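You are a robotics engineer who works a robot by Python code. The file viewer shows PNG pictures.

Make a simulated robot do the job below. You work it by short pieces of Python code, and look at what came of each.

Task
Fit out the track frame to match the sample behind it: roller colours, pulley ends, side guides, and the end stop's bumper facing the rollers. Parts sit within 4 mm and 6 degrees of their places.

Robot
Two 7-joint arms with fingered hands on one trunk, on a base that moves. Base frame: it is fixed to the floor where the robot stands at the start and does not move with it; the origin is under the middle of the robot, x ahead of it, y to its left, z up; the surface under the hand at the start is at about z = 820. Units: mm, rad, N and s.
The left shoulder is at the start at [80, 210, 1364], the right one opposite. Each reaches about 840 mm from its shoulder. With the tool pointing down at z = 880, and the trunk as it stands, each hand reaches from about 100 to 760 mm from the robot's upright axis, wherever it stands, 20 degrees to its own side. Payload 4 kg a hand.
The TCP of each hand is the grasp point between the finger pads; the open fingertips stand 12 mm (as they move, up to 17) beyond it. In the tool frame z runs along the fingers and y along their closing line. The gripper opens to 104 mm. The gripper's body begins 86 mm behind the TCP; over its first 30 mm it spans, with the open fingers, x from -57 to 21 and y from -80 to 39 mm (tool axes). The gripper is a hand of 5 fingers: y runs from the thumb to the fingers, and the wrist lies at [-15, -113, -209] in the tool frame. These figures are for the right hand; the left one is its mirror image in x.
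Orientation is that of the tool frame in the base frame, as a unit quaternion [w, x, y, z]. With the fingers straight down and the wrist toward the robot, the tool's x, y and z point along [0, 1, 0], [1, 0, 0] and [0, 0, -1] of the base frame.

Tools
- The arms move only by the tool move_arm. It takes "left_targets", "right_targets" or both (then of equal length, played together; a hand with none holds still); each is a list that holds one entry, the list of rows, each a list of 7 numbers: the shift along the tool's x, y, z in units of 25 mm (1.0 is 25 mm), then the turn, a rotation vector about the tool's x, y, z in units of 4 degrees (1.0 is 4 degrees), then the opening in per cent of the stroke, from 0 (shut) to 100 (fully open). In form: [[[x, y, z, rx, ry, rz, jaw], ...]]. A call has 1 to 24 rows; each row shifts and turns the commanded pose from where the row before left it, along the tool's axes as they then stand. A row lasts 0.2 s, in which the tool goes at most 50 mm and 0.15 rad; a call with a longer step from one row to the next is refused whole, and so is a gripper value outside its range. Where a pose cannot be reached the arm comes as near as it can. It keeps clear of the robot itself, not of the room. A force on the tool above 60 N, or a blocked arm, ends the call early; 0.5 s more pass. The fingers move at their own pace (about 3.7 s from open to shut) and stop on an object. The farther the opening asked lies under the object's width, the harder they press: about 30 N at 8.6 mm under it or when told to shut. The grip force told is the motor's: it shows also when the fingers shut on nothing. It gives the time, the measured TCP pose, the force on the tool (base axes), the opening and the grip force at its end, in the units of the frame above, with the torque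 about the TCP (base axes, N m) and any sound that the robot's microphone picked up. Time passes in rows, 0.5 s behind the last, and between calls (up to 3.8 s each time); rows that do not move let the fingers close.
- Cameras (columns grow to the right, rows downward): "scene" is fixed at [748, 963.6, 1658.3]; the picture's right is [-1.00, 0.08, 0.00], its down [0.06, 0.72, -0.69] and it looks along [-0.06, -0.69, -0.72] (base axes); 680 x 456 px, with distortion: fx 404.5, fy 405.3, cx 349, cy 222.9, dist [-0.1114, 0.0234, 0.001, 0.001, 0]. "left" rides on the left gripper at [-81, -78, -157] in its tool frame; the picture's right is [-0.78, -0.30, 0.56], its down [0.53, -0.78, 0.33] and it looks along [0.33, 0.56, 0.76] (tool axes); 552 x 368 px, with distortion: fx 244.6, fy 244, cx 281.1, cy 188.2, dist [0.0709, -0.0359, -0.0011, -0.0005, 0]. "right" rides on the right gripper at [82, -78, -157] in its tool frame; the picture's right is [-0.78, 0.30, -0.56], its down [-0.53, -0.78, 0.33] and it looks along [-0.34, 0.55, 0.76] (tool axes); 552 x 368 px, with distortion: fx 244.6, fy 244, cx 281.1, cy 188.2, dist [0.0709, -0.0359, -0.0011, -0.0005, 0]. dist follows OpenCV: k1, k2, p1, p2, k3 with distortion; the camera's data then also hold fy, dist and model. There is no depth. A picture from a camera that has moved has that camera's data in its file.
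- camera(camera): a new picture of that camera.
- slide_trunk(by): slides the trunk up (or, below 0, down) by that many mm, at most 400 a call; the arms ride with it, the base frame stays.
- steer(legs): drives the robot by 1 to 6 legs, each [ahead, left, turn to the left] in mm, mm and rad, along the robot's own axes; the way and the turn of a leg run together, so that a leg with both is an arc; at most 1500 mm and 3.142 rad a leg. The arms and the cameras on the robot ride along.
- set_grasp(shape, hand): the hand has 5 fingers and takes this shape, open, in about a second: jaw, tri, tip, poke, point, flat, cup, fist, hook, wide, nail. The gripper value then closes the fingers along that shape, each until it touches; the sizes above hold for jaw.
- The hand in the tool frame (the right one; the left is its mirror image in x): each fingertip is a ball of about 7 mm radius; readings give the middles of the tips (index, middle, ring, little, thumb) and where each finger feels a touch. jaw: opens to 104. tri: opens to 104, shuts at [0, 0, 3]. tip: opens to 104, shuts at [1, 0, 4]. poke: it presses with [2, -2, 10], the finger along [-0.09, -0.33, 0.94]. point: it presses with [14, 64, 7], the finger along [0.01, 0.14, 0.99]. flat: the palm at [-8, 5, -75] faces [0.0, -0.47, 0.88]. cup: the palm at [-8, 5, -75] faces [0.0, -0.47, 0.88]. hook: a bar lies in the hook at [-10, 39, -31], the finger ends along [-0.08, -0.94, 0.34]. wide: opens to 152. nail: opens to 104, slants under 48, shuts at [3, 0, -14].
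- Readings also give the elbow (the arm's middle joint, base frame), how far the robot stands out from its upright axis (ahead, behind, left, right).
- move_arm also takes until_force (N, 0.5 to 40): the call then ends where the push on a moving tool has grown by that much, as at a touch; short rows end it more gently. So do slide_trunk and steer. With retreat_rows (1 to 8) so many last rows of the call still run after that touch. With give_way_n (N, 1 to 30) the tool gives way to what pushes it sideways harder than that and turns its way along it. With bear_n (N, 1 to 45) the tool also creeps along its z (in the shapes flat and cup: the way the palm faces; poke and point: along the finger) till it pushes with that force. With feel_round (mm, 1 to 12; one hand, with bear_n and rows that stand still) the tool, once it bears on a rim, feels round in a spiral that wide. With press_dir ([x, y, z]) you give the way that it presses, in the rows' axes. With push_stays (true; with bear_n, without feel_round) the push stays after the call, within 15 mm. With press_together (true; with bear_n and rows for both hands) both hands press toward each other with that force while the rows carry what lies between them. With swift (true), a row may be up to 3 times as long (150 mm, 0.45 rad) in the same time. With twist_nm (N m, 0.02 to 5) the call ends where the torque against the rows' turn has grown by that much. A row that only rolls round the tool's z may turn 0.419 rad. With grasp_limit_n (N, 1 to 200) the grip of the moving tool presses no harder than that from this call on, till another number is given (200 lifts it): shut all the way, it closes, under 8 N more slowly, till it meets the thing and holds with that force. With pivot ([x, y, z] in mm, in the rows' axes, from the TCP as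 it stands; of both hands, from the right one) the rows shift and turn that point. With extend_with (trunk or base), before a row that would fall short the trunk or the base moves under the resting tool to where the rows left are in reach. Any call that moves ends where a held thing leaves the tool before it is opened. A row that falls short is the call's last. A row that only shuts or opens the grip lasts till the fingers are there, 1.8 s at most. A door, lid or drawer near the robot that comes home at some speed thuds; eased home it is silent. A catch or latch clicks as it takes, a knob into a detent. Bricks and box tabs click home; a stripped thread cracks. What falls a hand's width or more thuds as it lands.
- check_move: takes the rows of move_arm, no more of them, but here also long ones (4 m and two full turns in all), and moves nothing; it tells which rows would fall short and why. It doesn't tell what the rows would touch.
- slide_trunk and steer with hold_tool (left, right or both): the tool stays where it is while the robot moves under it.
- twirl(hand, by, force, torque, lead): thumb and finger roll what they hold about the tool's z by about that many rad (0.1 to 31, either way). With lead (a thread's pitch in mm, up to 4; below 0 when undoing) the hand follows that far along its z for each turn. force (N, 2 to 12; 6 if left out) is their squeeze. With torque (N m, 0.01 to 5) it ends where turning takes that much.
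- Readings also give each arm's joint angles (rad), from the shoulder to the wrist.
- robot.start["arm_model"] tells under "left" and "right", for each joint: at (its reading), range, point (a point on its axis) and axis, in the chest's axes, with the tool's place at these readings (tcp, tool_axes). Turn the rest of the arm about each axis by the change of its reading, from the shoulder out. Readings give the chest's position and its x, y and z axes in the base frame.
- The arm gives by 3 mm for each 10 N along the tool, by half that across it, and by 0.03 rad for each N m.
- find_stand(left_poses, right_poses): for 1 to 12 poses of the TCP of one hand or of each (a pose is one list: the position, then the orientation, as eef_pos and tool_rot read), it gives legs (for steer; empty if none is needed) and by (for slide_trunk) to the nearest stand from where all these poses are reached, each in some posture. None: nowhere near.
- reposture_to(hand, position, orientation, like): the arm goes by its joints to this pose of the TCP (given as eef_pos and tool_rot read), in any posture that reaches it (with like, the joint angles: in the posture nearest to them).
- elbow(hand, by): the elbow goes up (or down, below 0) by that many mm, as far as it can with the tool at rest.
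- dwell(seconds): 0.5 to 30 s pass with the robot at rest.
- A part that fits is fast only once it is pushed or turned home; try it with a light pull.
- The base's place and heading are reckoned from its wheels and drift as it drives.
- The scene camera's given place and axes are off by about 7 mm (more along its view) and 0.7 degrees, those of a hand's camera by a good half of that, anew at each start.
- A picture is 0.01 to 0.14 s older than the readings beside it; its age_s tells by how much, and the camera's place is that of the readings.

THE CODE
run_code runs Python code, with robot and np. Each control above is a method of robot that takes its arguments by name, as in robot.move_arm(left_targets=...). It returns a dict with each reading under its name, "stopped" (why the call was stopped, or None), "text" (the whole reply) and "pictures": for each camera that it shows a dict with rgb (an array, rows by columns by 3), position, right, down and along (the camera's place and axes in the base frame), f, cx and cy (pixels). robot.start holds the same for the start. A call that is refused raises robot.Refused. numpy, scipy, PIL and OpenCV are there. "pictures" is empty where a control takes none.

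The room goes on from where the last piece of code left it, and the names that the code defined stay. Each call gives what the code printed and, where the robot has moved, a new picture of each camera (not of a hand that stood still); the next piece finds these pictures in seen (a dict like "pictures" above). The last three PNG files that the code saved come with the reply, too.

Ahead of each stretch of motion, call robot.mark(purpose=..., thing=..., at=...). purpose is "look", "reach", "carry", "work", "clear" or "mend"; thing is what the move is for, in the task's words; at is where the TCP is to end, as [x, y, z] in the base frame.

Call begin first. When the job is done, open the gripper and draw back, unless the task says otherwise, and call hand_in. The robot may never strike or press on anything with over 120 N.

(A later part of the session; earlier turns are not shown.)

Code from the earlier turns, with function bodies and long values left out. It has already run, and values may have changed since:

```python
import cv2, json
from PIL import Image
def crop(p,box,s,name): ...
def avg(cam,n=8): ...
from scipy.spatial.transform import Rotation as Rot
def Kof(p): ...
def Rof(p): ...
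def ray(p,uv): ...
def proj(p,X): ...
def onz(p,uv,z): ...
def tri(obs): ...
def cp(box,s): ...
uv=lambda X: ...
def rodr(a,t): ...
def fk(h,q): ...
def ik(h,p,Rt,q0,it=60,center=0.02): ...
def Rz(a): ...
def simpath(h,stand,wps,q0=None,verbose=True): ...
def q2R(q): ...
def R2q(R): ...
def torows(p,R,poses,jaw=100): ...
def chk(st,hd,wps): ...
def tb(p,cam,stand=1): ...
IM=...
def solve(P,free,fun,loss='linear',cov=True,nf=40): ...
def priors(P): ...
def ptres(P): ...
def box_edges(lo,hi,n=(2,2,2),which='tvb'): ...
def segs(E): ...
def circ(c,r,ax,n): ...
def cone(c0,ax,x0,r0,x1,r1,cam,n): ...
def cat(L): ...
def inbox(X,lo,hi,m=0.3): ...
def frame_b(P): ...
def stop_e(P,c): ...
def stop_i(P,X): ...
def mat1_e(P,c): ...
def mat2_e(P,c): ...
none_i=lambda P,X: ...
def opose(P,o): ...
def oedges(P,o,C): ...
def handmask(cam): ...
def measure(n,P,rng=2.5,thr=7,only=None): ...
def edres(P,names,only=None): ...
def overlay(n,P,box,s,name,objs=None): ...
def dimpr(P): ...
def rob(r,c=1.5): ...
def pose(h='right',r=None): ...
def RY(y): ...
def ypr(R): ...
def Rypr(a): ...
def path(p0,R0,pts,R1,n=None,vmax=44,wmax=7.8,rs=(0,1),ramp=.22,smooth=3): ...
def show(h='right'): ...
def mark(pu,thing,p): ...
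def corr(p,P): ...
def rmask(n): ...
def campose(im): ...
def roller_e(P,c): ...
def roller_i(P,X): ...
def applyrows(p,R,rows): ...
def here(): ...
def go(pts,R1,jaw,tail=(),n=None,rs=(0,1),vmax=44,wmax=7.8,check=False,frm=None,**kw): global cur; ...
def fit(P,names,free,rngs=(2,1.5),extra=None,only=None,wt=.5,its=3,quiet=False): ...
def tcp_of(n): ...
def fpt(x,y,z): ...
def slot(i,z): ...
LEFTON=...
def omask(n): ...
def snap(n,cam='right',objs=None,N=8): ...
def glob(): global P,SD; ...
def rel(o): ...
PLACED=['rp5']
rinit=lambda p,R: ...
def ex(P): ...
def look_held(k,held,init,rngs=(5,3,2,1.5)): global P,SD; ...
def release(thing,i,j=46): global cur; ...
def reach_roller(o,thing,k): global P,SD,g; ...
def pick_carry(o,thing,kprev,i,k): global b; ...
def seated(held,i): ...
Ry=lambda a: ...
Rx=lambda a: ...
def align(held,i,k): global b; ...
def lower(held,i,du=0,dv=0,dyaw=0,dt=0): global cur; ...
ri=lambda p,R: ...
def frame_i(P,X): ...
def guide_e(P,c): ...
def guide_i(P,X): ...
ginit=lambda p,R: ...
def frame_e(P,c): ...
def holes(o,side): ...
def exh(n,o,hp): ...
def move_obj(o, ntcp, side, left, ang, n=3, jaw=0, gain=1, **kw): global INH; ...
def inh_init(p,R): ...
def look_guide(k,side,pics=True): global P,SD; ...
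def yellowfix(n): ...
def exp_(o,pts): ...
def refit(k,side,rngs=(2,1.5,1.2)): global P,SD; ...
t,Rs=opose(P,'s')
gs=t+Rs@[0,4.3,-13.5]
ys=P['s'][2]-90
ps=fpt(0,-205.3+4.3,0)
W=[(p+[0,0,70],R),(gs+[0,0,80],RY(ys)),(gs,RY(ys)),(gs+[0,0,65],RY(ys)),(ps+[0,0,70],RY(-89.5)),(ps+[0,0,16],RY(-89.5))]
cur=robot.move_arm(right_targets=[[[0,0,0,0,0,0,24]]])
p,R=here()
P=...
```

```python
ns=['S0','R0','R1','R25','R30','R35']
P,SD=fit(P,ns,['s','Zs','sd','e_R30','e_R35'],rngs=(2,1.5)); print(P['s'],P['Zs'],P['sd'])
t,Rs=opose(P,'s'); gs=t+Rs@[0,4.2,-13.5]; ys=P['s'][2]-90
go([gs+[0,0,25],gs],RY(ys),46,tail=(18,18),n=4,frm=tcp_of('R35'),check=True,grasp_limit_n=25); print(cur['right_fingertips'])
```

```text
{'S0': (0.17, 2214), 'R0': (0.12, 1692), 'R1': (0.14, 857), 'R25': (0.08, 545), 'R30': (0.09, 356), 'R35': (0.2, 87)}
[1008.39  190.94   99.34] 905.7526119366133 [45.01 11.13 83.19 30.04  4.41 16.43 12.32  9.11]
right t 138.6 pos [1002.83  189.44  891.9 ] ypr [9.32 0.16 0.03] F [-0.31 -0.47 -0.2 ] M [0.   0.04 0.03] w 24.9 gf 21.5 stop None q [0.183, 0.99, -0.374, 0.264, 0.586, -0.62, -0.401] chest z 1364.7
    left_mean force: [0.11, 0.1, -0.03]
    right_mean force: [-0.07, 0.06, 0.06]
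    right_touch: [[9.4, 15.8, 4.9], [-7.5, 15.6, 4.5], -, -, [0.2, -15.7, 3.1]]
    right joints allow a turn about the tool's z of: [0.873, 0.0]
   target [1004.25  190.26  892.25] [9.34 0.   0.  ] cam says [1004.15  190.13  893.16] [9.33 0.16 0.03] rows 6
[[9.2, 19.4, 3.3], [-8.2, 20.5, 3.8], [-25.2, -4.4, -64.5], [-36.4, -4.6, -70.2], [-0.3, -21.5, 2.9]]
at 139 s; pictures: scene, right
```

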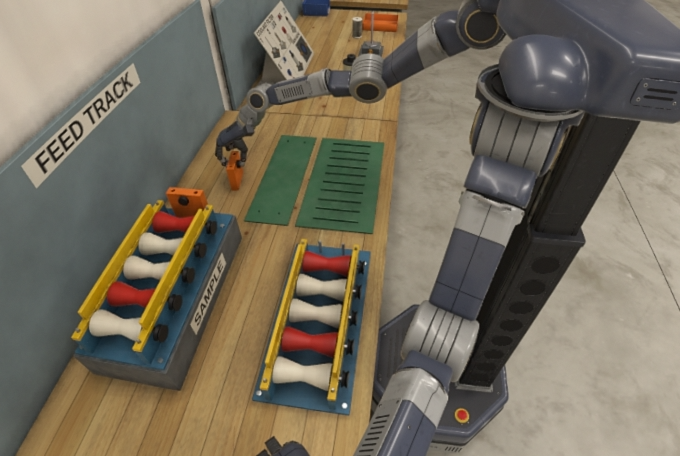

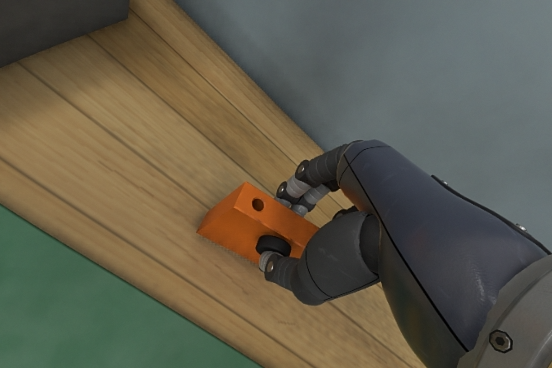

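```python
LEFTON.remove('s')
ps=fpt(0,-205.3+4.2,71); mark('carry','end stop',fpt(0,-201,17)); p,R=here()
t,Rs=opose(P,'s'); INH=(R.T@(t-p),R.T@Rs)
def look_stop(k,rngs=(5,3,2)):
    global P,SD
    held='sh%d'%k; objs=['f','m',held]+PLACED; ns=['R%d'%k,'S%d'%k]
    for n,c in zip(ns,('right','scene')): snap(n,c,objs=objs)
    for n in ns:
        im=IM[n]; hsv=cv2.cvtColor(im['rgb'],cv2.COLOR_RGB2HSV)
        y=((hsv[...,0]>5)&(hsv[...,0]<16)&(hsv[...,1]>175)).astype(np.uint8)
        grey=cv2.morphologyEx((hsv[...,1]<75).astype(np.uint8),cv2.MORPH_OPEN,np.ones((3,3)))
        im['mask']=im['mask']&~((cv2.dilate(y,np.ones((5,5)))>0)&~(cv2.dilate(grey,np.ones((5,5)))>0))
    P[held]=inh_init(*here())
    P,SD=fit(P,ns[:1],['e_'+ns[0]],rngs=(4,2),only=['f','m']+PLACED,quiet=True)
    P[held]=inh_init(*tcp_of(ns[0])); print('expected',sholes(held).ravel())
    P,SD=fit(P,ns,[held],rngs=rngs,only=[held],quiet=True)
    P,SD=fit(P,ns,['e_'+ns[0],held],rngs=(2,1.5,1.2))
    b=tcp_of(ns[0]); print('rel',rel(held),'sd',SD[held],'\nholes',sholes(held).ravel(),'tcp',b[0],ypr(b[1]),'in tool',b[1].T@(P[held][:3]-b[0]),'res',[round(float(np.median(abs(edres(P,[n],[held]))))*.4,2) for n in ns])
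    overlay(ns[0],P,(100,120,380,368),4,'a.png'); overlay(ns[1],P,(290,190,380,275),10,'b.png',[held])
def sholes(o):
    t,R=opose(P,o); tf,Rf=opose(P,'f')
    return np.array([Rf.T@(t+R@[s*30,0,-P['sd'][2]]-tf)-[s*30,P['fd'][7],-P['fd'][10]] for s in(1,-1)])
if go([p+[0,0,62],ps+[5,-75,3],ps],RY(-89.5),16,rs=(.1,.9),check=True,vmax=38):
    look_stop(36)
```

```text
right t 143.6 pos [661.07 446.71 952.3 ] ypr [-89.48  -0.11  -0.01] F [-0.43  0.11 -1.1 ] M [ 0.03  0.01 -0.01] w 24.6 gf 25.0 stop None q [-1.365, 0.698, 0.887, 1.157, -1.101, -1.955, 2.011] chest z 1363.7
    right_touch: [[9.4, 16.2, 3.8], [-8.3, 16.2, 4.0], -, -, [0.8, -15.3, 3.3]]
    right joints allow a turn about the tool's z of: [1.222, -3.84]
   target [660.94 445.38 952.54] [-89.5   0.    0. ] cam says [661.09 447.12 952.77] [-89.54  -0.07  -0.09] rows 18
expected [-0.5   0.69 53.62 -0.5   0.84 53.71]
{'R36': (0.2, 394), 'S36': (0.2, 1719)}
rel [   0.69 -204.4    86.38    0.29    0.12    0.78] sd [0.22 0.42 0.65 0.38 0.24 0.23] 
holes [-0.44  1.28 55.64 -0.44  0.98 56.45] tcp [660.06 446.9  952.44] [-89.63   0.03  -0.11] in tool [  1.6    4.81 -15.49] res [0.11, 0.17]
at 144 s; pictures: scene, right, a.png, b.png
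```

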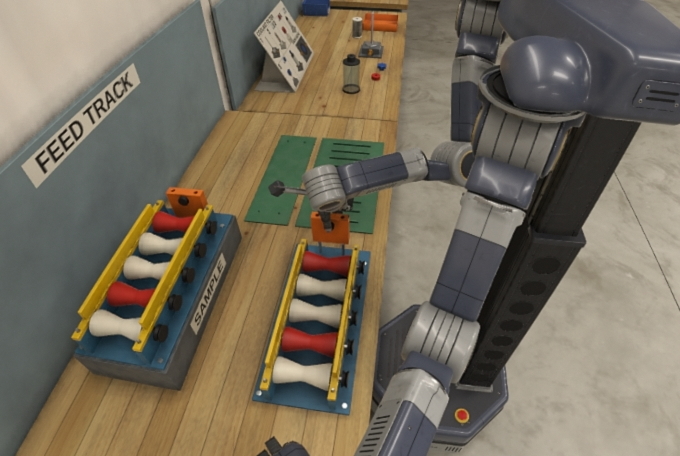

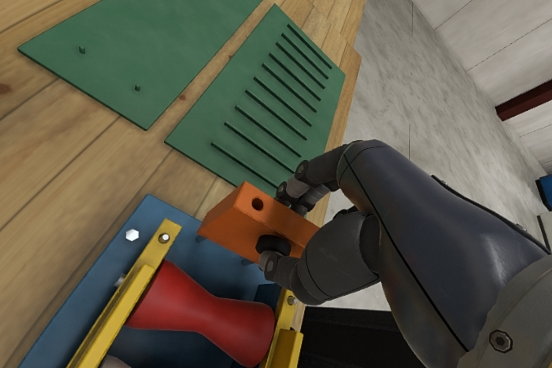

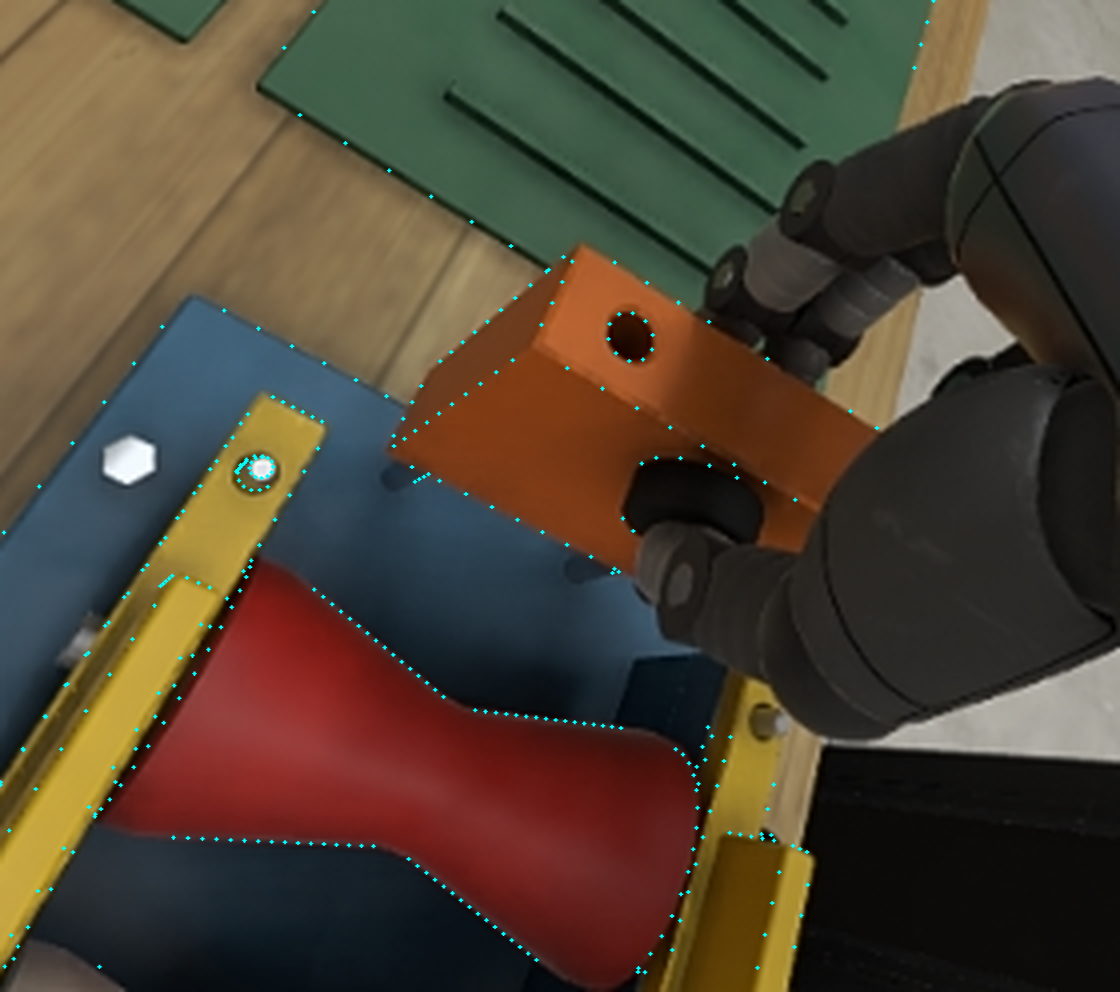

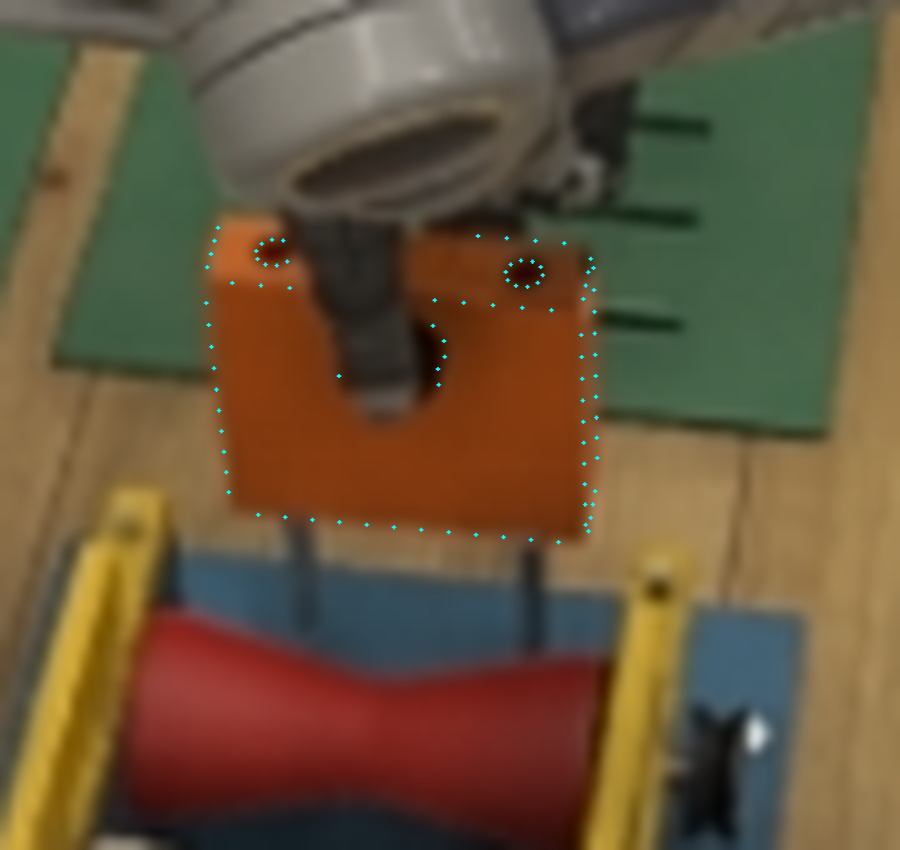

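```python
def move_stop(o,ntcp,bot,ang,n=3,**kw):
    global INH
    t,Ro=opose(P,o); tf,Rf=opose(P,'f'); pt,Rt=tcp_of(ntcp)
    Rn=Rf@Rz(ang[0])@Rot.from_rotvec(np.radians([ang[1],ang[2],0])).as_matrix()
    tn=tf+Rf@(np.array([0,P['fd'][7],-P['fd'][10]])+bot)-Rn@[0,0,-P['sd'][2]]
    D=Rn@Ro.T; pn=tn+D@(pt-t); print('shift',pn-pt,'turn',np.degrees(Rot.from_matrix(D).as_rotvec()))
    INH=(Rt.T@(t-pt),Rt.T@Ro)
    return go([pn],D@Rt,16,n=n,frm=(pt,Rt),**kw)
move_stop('sh36','R36',[0,.2,47],(0,0,.2),n=2); look_stop(37,rngs=(3,2))
```

```text
shift [-0.21 -0.79 -9.06] turn [-0.11 -0.58 -0.29]
right t 144.4 pos [660.86 446.25 943.6 ] ypr [-89.48  -0.05  -0.58] F [-0.52  0.5  -0.8 ] M [ 0.01 -0.01 -0.02] w 24.5 gf 25.0 stop None q [-1.396, 0.707, 0.958, 1.147, -1.14, -1.906, 2.016] chest z 1364.1
    right_touch: [[9.1, 16.2, 3.8], [-8.1, 16.4, 4.2], -, -, [1.8, -16.5, 2.8]]
    right joints allow a turn about the tool's z of: [1.222, -3.84]
   target [659.85 446.11 943.37] [-89.92  -0.08  -0.68] cam says [661.47 445.43 944.05] [-89.57  -0.05  -0.51] rows 2
expected [ 0.48  0.04 47.89  0.48 -0.23 48.4 ]
{'R37': (0.18, 380), 'S37': (0.21, 1712)}
rel [   0.63 -205.61   78.21    0.12    0.17    0.36] sd [0.22 0.42 0.66 0.41 0.24 0.24] 
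holes [ 0.11  0.06 47.68  0.11 -0.06 48.05] tcp [660.09 445.63 944.2 ] [-89.6    0.09  -0.53] in tool [  1.64   4.73 -15.54] res [0.1, 0.18]
at 144 s; pictures: scene, right, a.png, b.png
```

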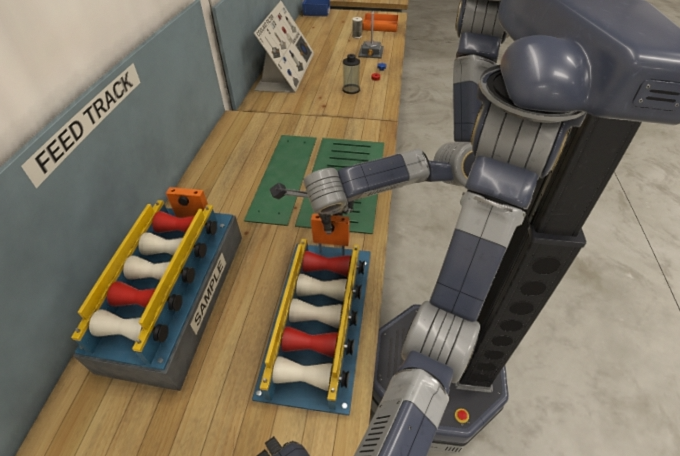

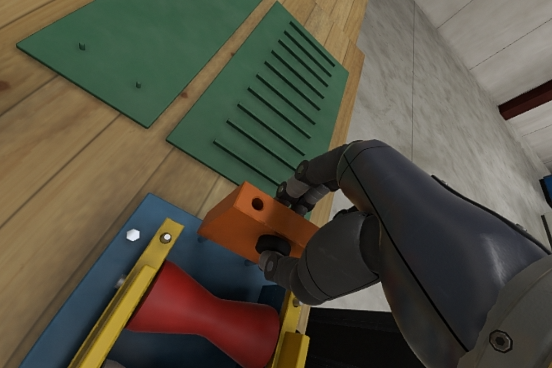

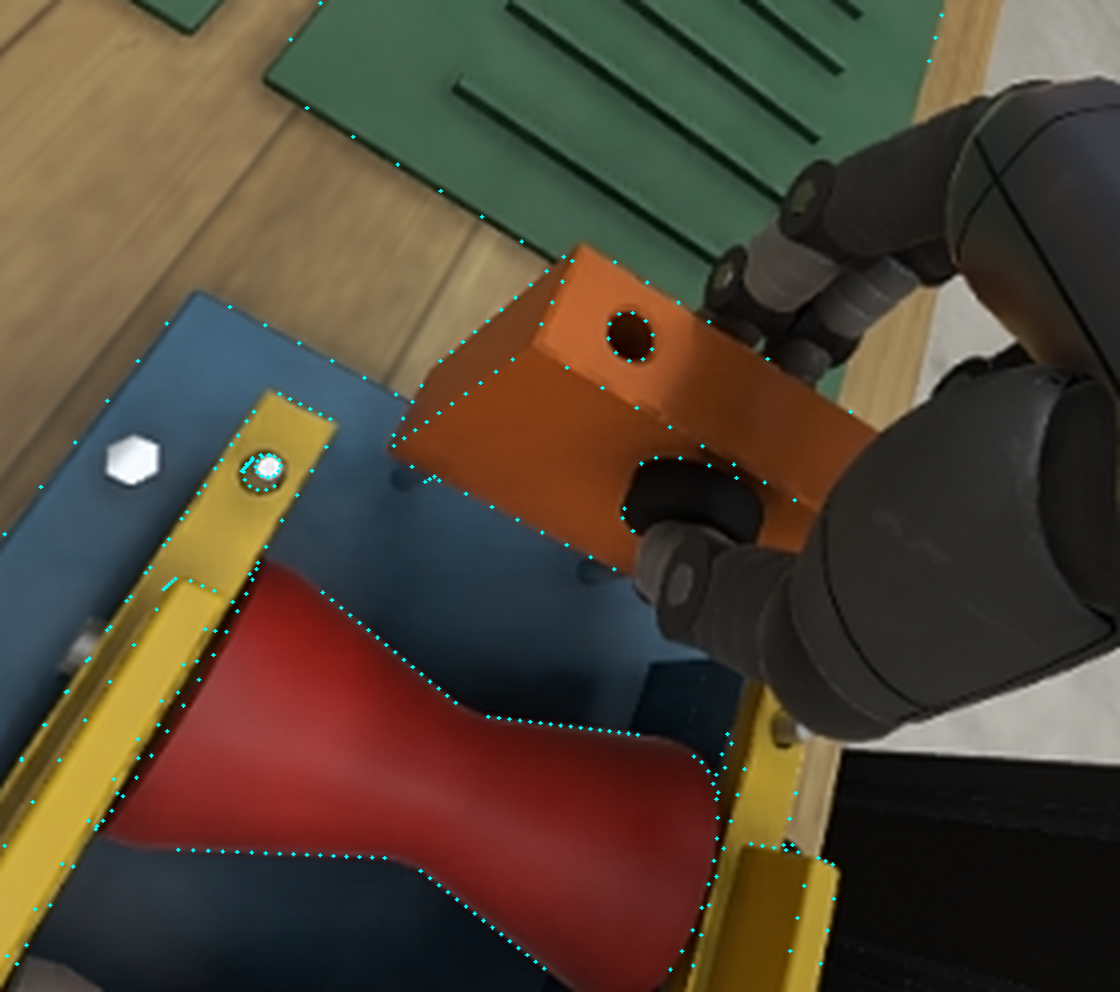

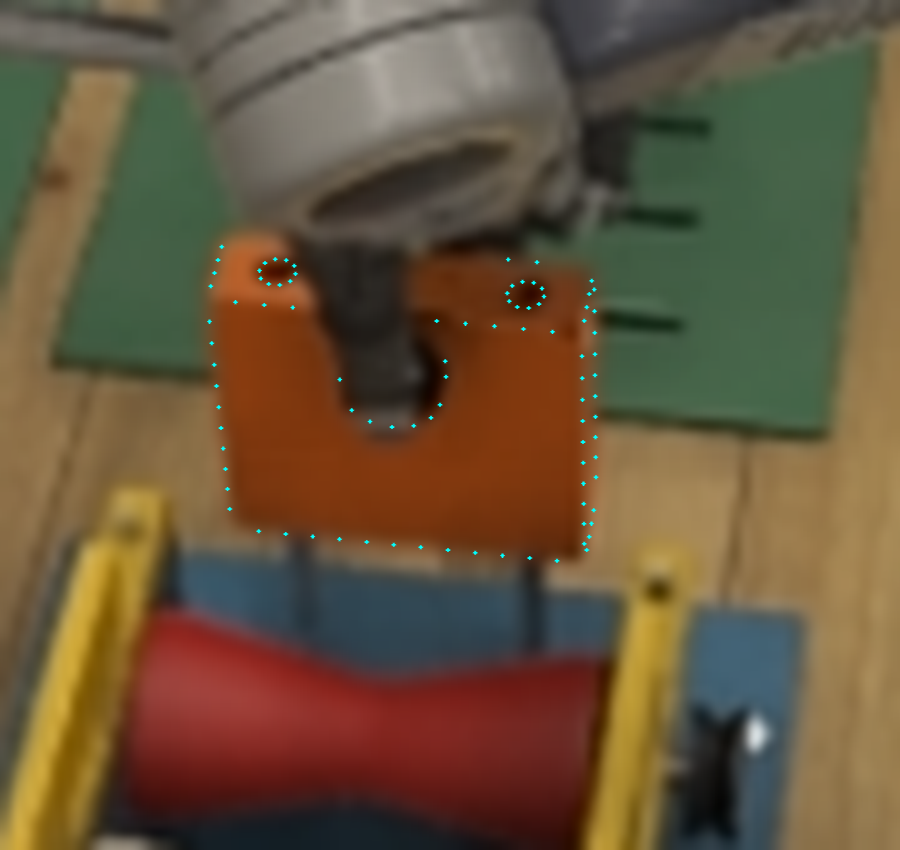

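```python
mark('work','end stop',here()[0]+[0,0,-48])
p,R=here(); ps=[(p+[0,0,z],R) for z in(-2.5,-5,-7.5,-11,-20,-30,-40,-44,-46.5,-48,-49)]
cur=robot.move_arm(right_targets=[torows(p,R,ps,16)],until_force=7); show(); look_stop(38,rngs=(4,3,2))
```

```text
right t 145.7 pos [659.93 445.34 941.3 ] ypr [-89.48  -0.05  -0.58] F [-1.1  -0.13 -0.4 ] M [-0.05 -0.06  0.02] w 24.5 gf 24.6 stop stopped in row 4 (right hand): the force on the tool changed by as much as was asked; the commanded pose now lies on the row's line, as far along as the tool got q [-1.393, 0.702, 0.956, 1.141, -1.134, -1.901, 2.023] chest z 1364.0
    right_touch: [[9.3, 16.3, 4.4], [-8.0, 16.0, 2.1], -, -, [0.4, -15.5, 3.0]]
    right joints allow a turn about the tool's z of: [1.222, -3.84]
    stopped in row 4 (right hand): the force on the tool changed by as much as was asked; the commanded pose now lies on the row's line, as far along as the tool got
expected [ 0.66 -0.87 44.51  0.66 -1.13 44.83]
{'R38': (0.19, 380), 'S38': (0.2, 1709)}
rel [   1.01 -205.6    75.59   -1.87   -0.67   -0.48] sd [0.22 0.41 0.63 0.39 0.24 0.23] 
holes [ 1.66 -2.2  45.51  1.69 -0.25 45.  ] tcp [660.54 444.75 941.16] [-89.65   0.07  -0.59] in tool [  1.59   3.85 -15.96] res [0.11, 0.15]
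at 146 s; pictures: scene, right, a.png, b.png
```

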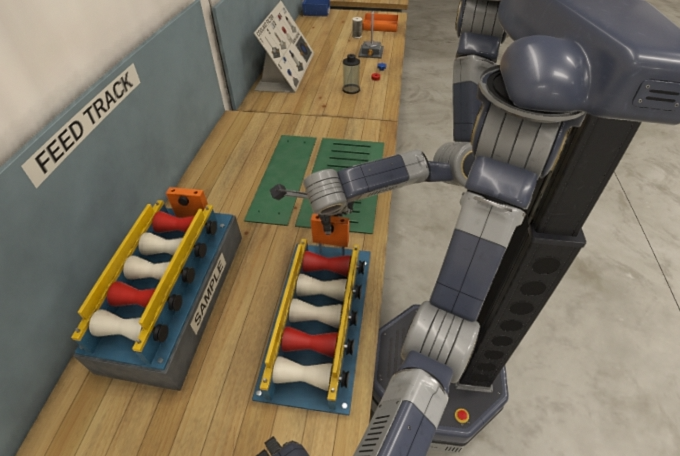

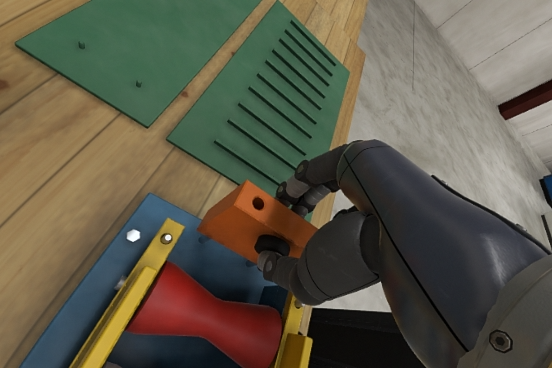

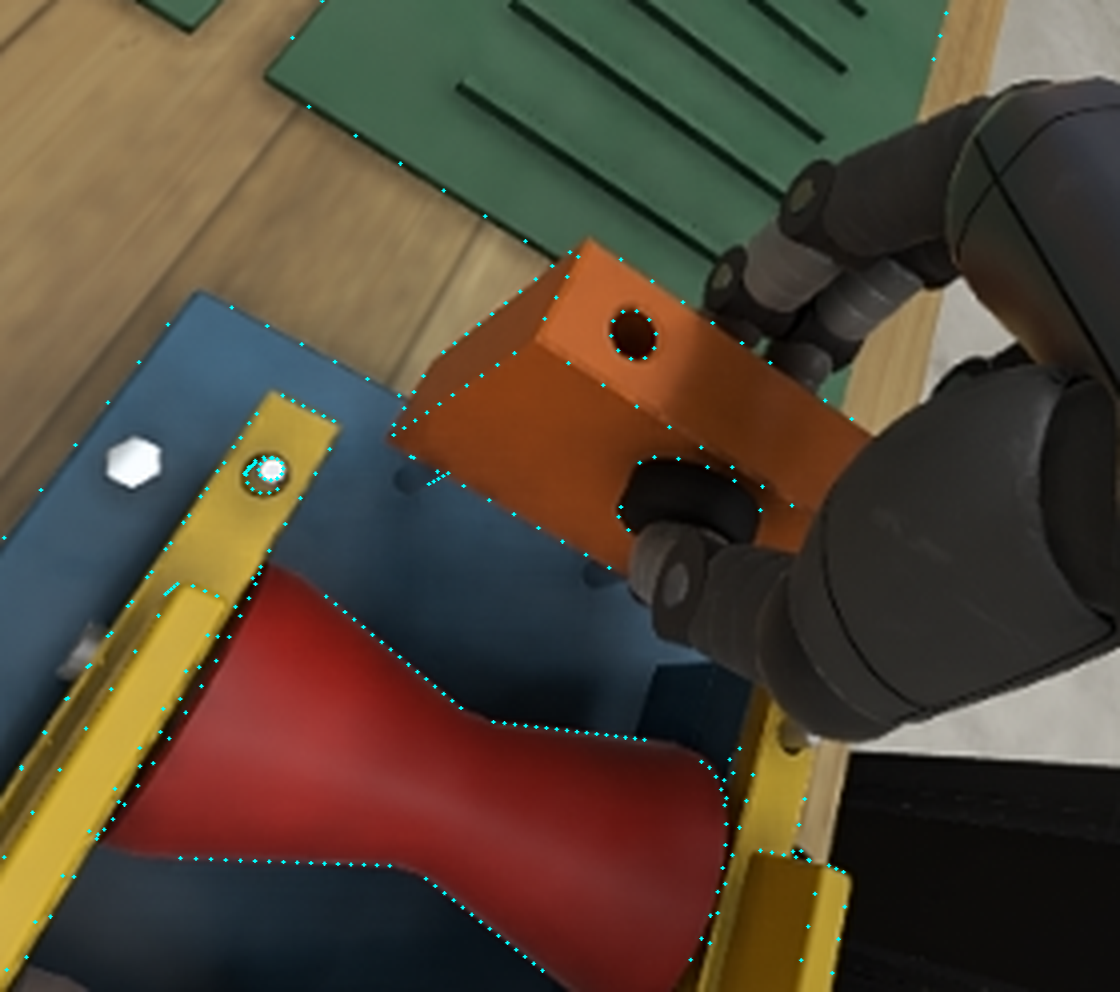

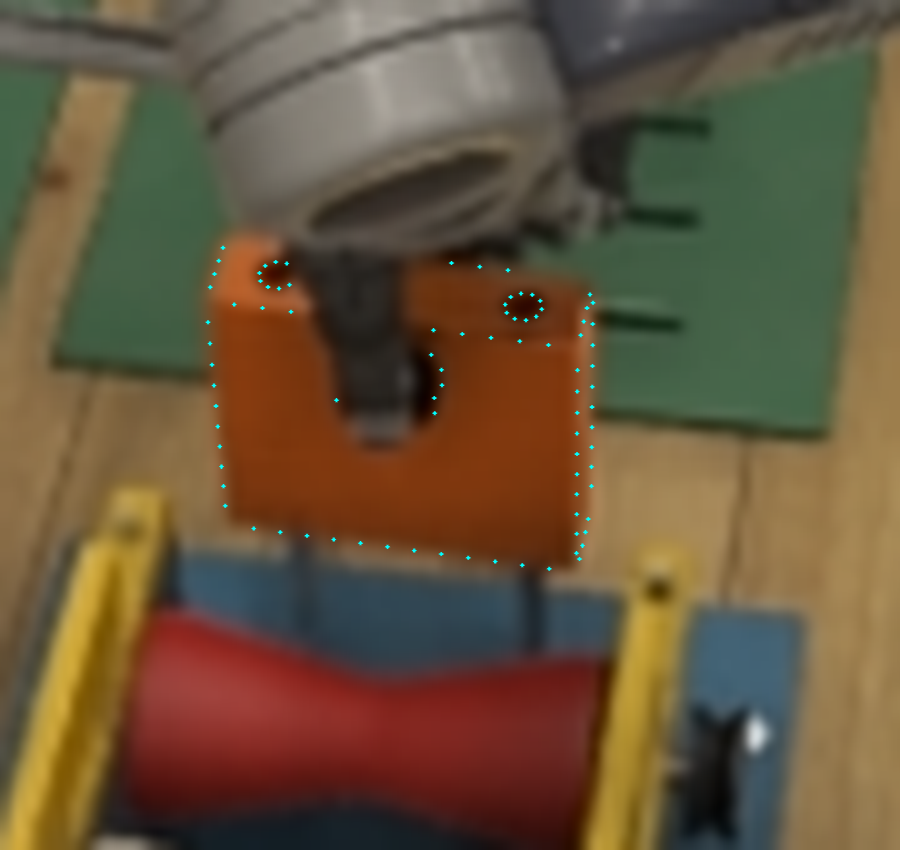

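```python
ns=['R36','S36','R37','S37','R38','S38','S35','L35','R34']
P,SD=fit(P,ns,['e_R36','e_R37','e_R38','e_L35','e_R34','sh36','sh37','sh38','gh34']+PLACED,rngs=(2,1.5),extra=ex)
for k in(36,37,38): print(rel('sh%d'%k),sholes('sh%d'%k).ravel(),tcp_of('R%d'%k)[0],P['e_R%d'%k])
for o in PLACED: print(o,rel(o))
n='R38'; box=(150,200,300,300); s=8
a=np.clip(IM[n]['rgb'].astype(float)*2.2,0,255).astype(np.uint8); a=np.array(Image.fromarray(a).crop(box).resize((150*s,100*s),Image.LANCZOS)); C=corr(IM[n],P)
for sx in(-1,1):
    for z in(-P['fd'][10],):
        X,_=circ((sx*30,P['fd'][7],z),4,2,16)
        for q in proj(C,[fpt(*x) for x in X]): cv2.circle(a,tuple(((q-box[:2]+.5)*s).astype(int).tolist()),2,(255,255,0),-1)
Image.fromarray(a).save('a.png'); overlay('S38',P,(300,205,365,270),14,'b.png')
```

```text
{'R36': (0.15, 403), 'S36': (0.21, 1750), 'R37': (0.15, 388), 'S37': (0.21, 1737), 'R38': (0.15, 383), 'S38': (0.21, 1733), 'S35': (0.2, 1631), 'L35': (0.16, 639), 'R34': (0.12, 760)}
[   0.88 -204.88   85.82    0.28    0.17    0.8 ] [-0.28  0.87 55.06 -0.27  0.57 55.9 ] [660.38 446.67 952.34] [-0.41 -0.88 -0.37  0.1   0.05 -0.12]
[   0.82 -206.05   77.78    0.14    0.21    0.38] [ 0.27 -0.3  47.24  0.27 -0.45 47.64] [660.37 445.4  944.15] [-0.9  -0.46  0.21  0.13  0.04 -0.05]
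[   1.22 -206.01   75.08   -1.84   -0.63   -0.44] [ 1.81 -2.55 44.98  1.84 -0.62 44.52] [660.85 444.56 941.03] [-0.19 -0.72 -0.08  0.07  0.05 -0.08]
rp5 [  0.58 139.48 -14.4    0.     0.     0.02]
rp4 [ -0.71  70.08 -13.82   0.32  -0.    -0.02]
rp3 [  0.04  -0.25 -14.01  -0.24   0.     0.  ]
rp2 [ -0.64 -69.94 -14.41   0.02   0.    -0.02]
rp1 [  -0.23 -140.26  -14.33    0.16    0.     -0.01]
gp1 [65.94 -0.44  9.94  0.05 -0.07  0.14]
gp2 [-66.04  -0.19   9.92  -0.05  -0.05   0.94]
at 146 s; pictures: a.png, b.png
```

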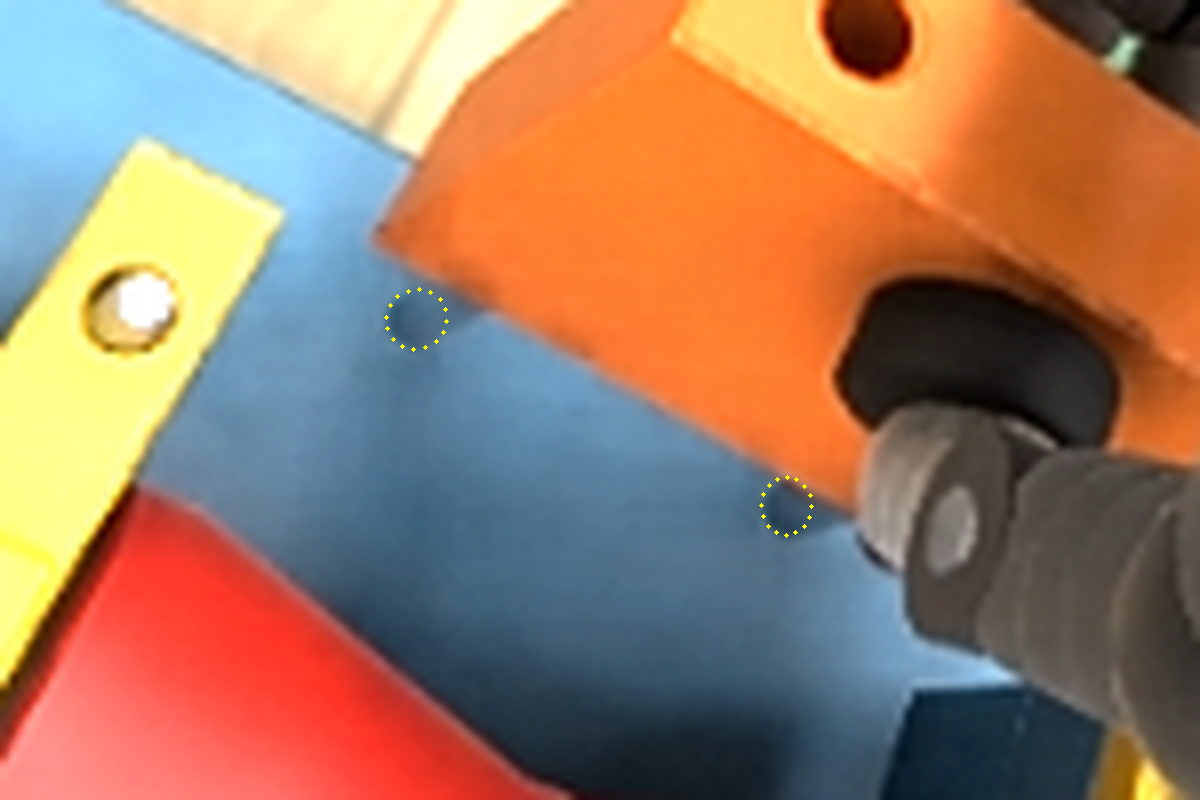

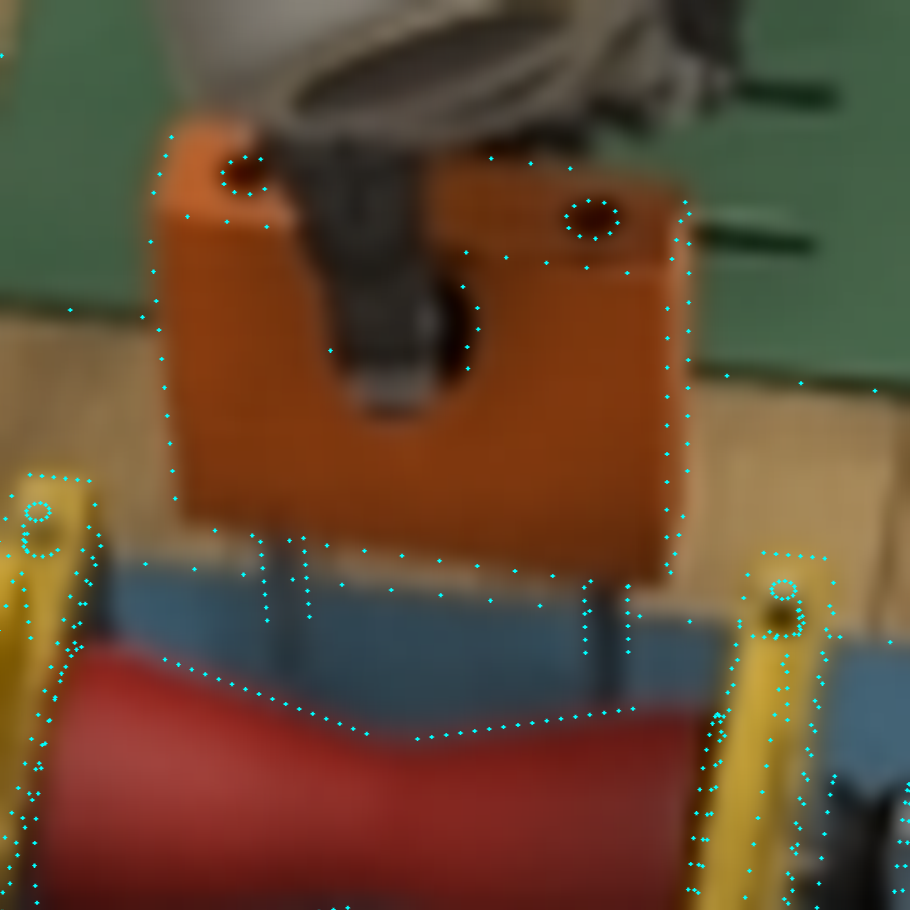

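```python
mark('mend','end stop',here()[0]+[0,0,-45])
move_stop('sh38','R38',[0,.3,46],(0,0,0),n=2); look_stop(39,rngs=(4,3,2))
```

```text
shift [-1.48  1.06  1.32] turn [0.63 0.43 1.84]
right t 146.6 pos [657.65 445.98 942.1 ] ypr [-87.98   0.57   0.07] F [ 0.38 -0.84 -2.2 ] M [-0.    0.01 -0.01] w 24.4 gf 24.7 stop None q [-1.405, 0.691, 0.955, 1.162, -1.122, -1.899, 1.988] chest z 1364.1
    right_touch: [[9.1, 16.5, 4.1], [-8.5, 16.9, 2.7], -, -, [0.3, -15.9, 2.8]]
    right joints allow a turn about the tool's z of: [1.222, -3.84]
   target [659.37 445.62 942.35] [-87.83   0.7   -0.07] cam says [658.5  445.27 941.04] [-87.9   0.5   0.1] rows 2
expected [-0.61  0.06 44.92 -0.61  0.18 45.09]
{'R39': (0.15, 397), 'S39': (0.2, 1707)}
rel [  -0.29 -205.28   75.21    0.54    0.03    1.03] sd [0.22 0.42 0.66 0.4  0.25 0.23] 
holes [-1.8   0.4  44.34 -1.78 -0.17 45.42] tcp [658.96 445.5  941.53] [-87.94   0.66   0.08] in tool [  1.55   4.18 -15.27] res [0.11, 0.18]
at 147 s; pictures: scene, a.png, b.png
```

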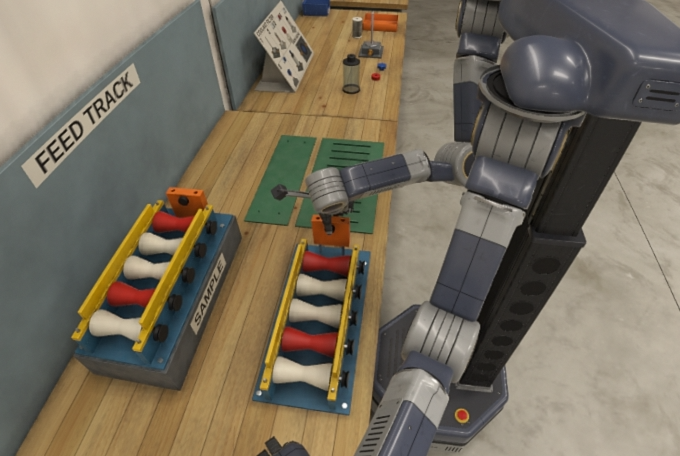

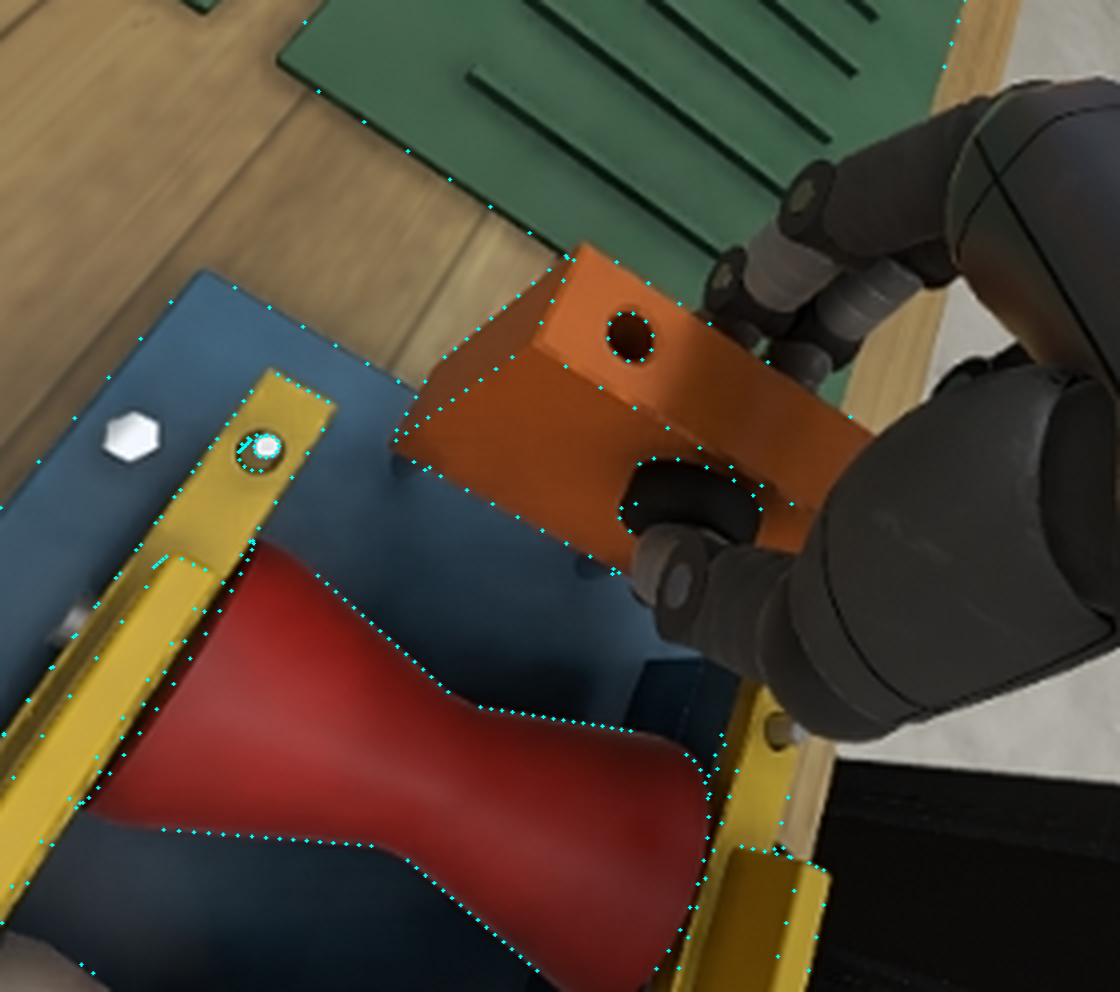

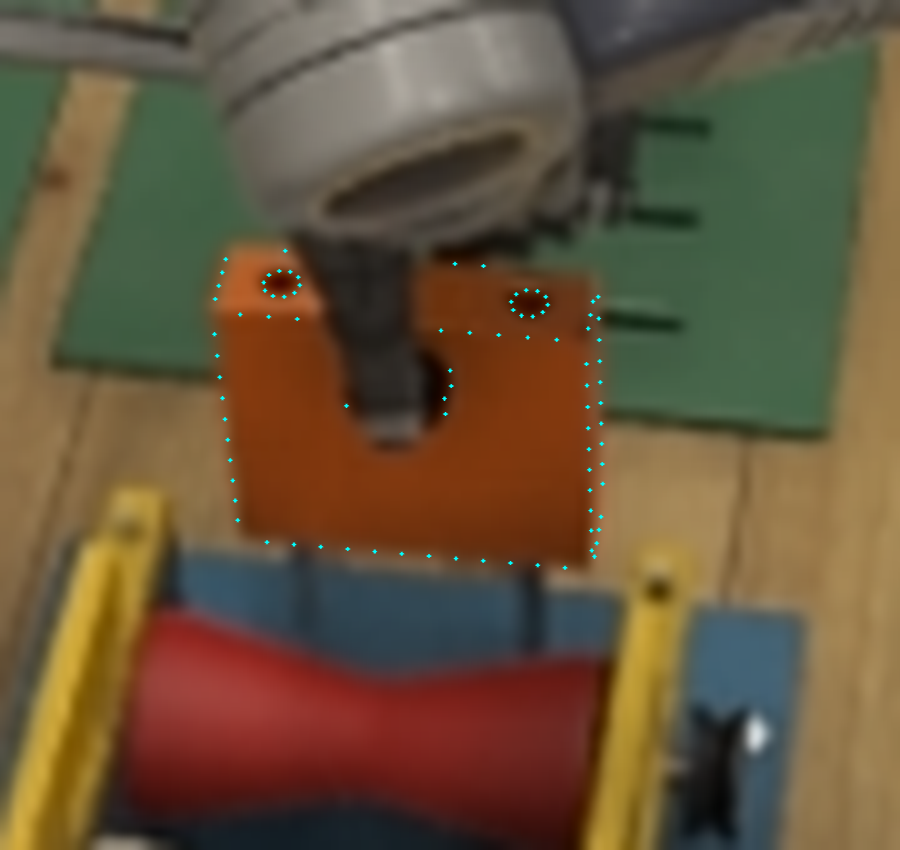

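```python
move_stop('sh39','R39',[-.4,.3,45.3],(0.3,0,.2),n=1); look_stop(40,rngs=(4,3,2))
```

```text
shift [0.42 0.22 0.41] turn [-0.02 -0.83 -0.24]
right t 147.0 pos [660.5  446.48 942.3 ] ypr [-88.33   0.68  -0.84] F [-0.16  0.27 -2.3 ] M [-0.01 -0.06  0.03] w 24.4 gf 25.3 stop None q [-1.412, 0.688, 0.955, 1.171, -1.122, -1.895, 2.002] chest z 1364.1
    right_touch: [[9.7, 16.8, 4.0], [-7.4, 16.1, 3.4], -, -, [0.4, -16.3, 3.1]]
    right joints allow a turn about the tool's z of: [1.222, -3.84]
   target [659.38 445.71 941.93] [-88.18   0.64  -0.75] cam says [660.58 444.93 942.94] [-88.26   0.64  -0.86] rows 1
expected [ 0.04  0.25 45.77  0.04  0.05 45.94]
{'R40': (0.15, 387), 'S40': (0.2, 1705)}
rel [  -0.15 -205.49   76.23    1.68    0.17    0.15] sd [0.21 0.41 0.68 0.4  0.24 0.23] 
holes [-0.38  0.99 45.81 -0.35 -0.76 45.96] tcp [659.71 445.48 942.6 ] [-88.28   0.73  -0.82] in tool [  1.21   4.33 -15.2 ] res [0.09, 0.21]
at 147 s; pictures: scene, a.png, b.png
```

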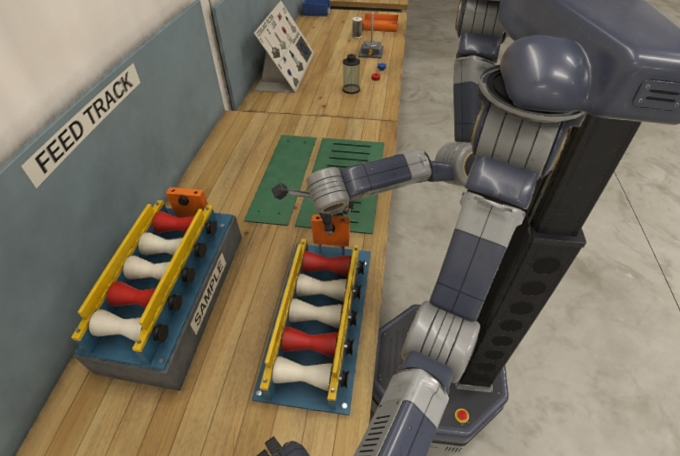

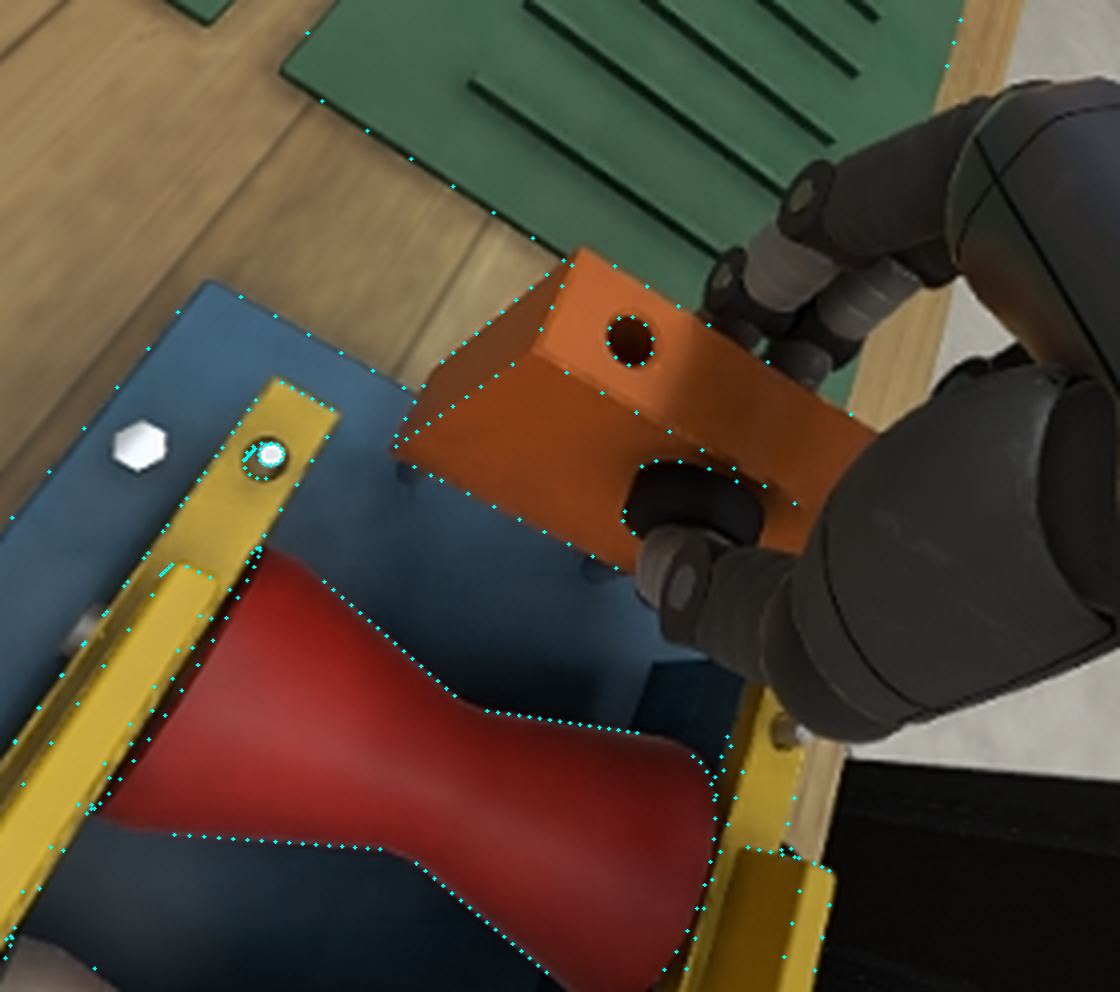

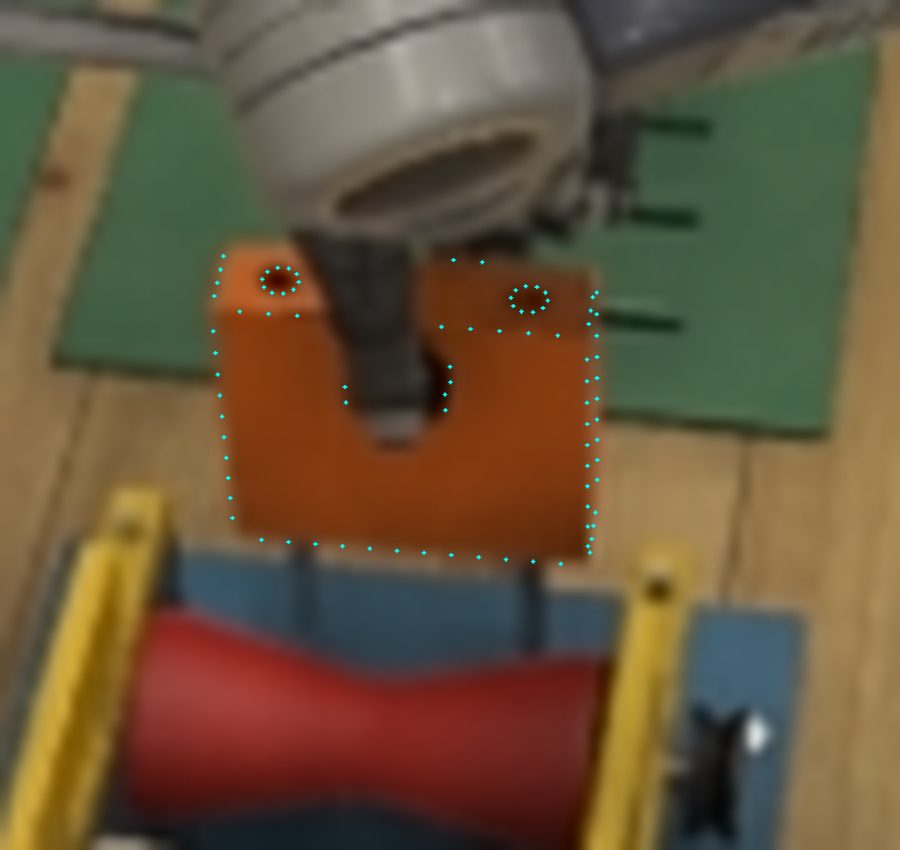

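```python
mark('work','end stop',here()[0]+[0,0,-46])
p,R=here(); R2=Rz(-1.3)@R; ps=[(p+[0,.6,z],R2) for z in(-.3,-1.3,-2.6,-4,-6,-9,-17,-27,-37,-42,-44.5,-46,-47)]
cur=robot.move_arm(right_targets=[torows(p,R,ps,16)],until_force=8); show(); look_stop(41,rngs=(4,3,2))
```

```text
right t 150.8 pos [659.71 447.34 899.4 ] ypr [-89.25   0.56  -0.86] F [-0.92 -0.5   0.4 ] M [-0.01  0.01 -0.01] w 24.4 gf 25.0 stop stopped in row 13 (right hand): the force on the tool changed by as much as was asked; the commanded pose now lies on the row's line, as far along as the tool got q [-1.377, 0.668, 0.967, 1.038, -1.084, -1.806, 2.114] chest z 1364.0
    right_touch: [[9.5, 16.6, 4.2], [-7.9, 16.6, 3.0], -, -, [0.5, -15.7, 3.7]]
    right joints allow a turn about the tool's z of: [1.222, -2.618]
    stopped in row 13 (right hand): the force on the tool changed by as much as was asked; the commanded pose now lies on the row's line, as far along as the tool got
expected [-0.01  0.68  2.3  -0.    1.61  2.5 ]
{'R41': (0.14, 349), 'S41': (0.2, 1662)}
rel [   0.01 -204.44   32.72   -0.18   -0.03    0.03] sd [0.22 0.44 0.75 0.39 0.29 0.26] 
holes [-0.04  0.79  2.36 -0.04  0.98  2.39] tcp [659.78 446.57 899.21] [-89.35   0.66  -0.81] in tool [  1.36   4.37 -15.09] res [0.08, 0.24]
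at 151 s; pictures: scene, right, a.png, b.png
```

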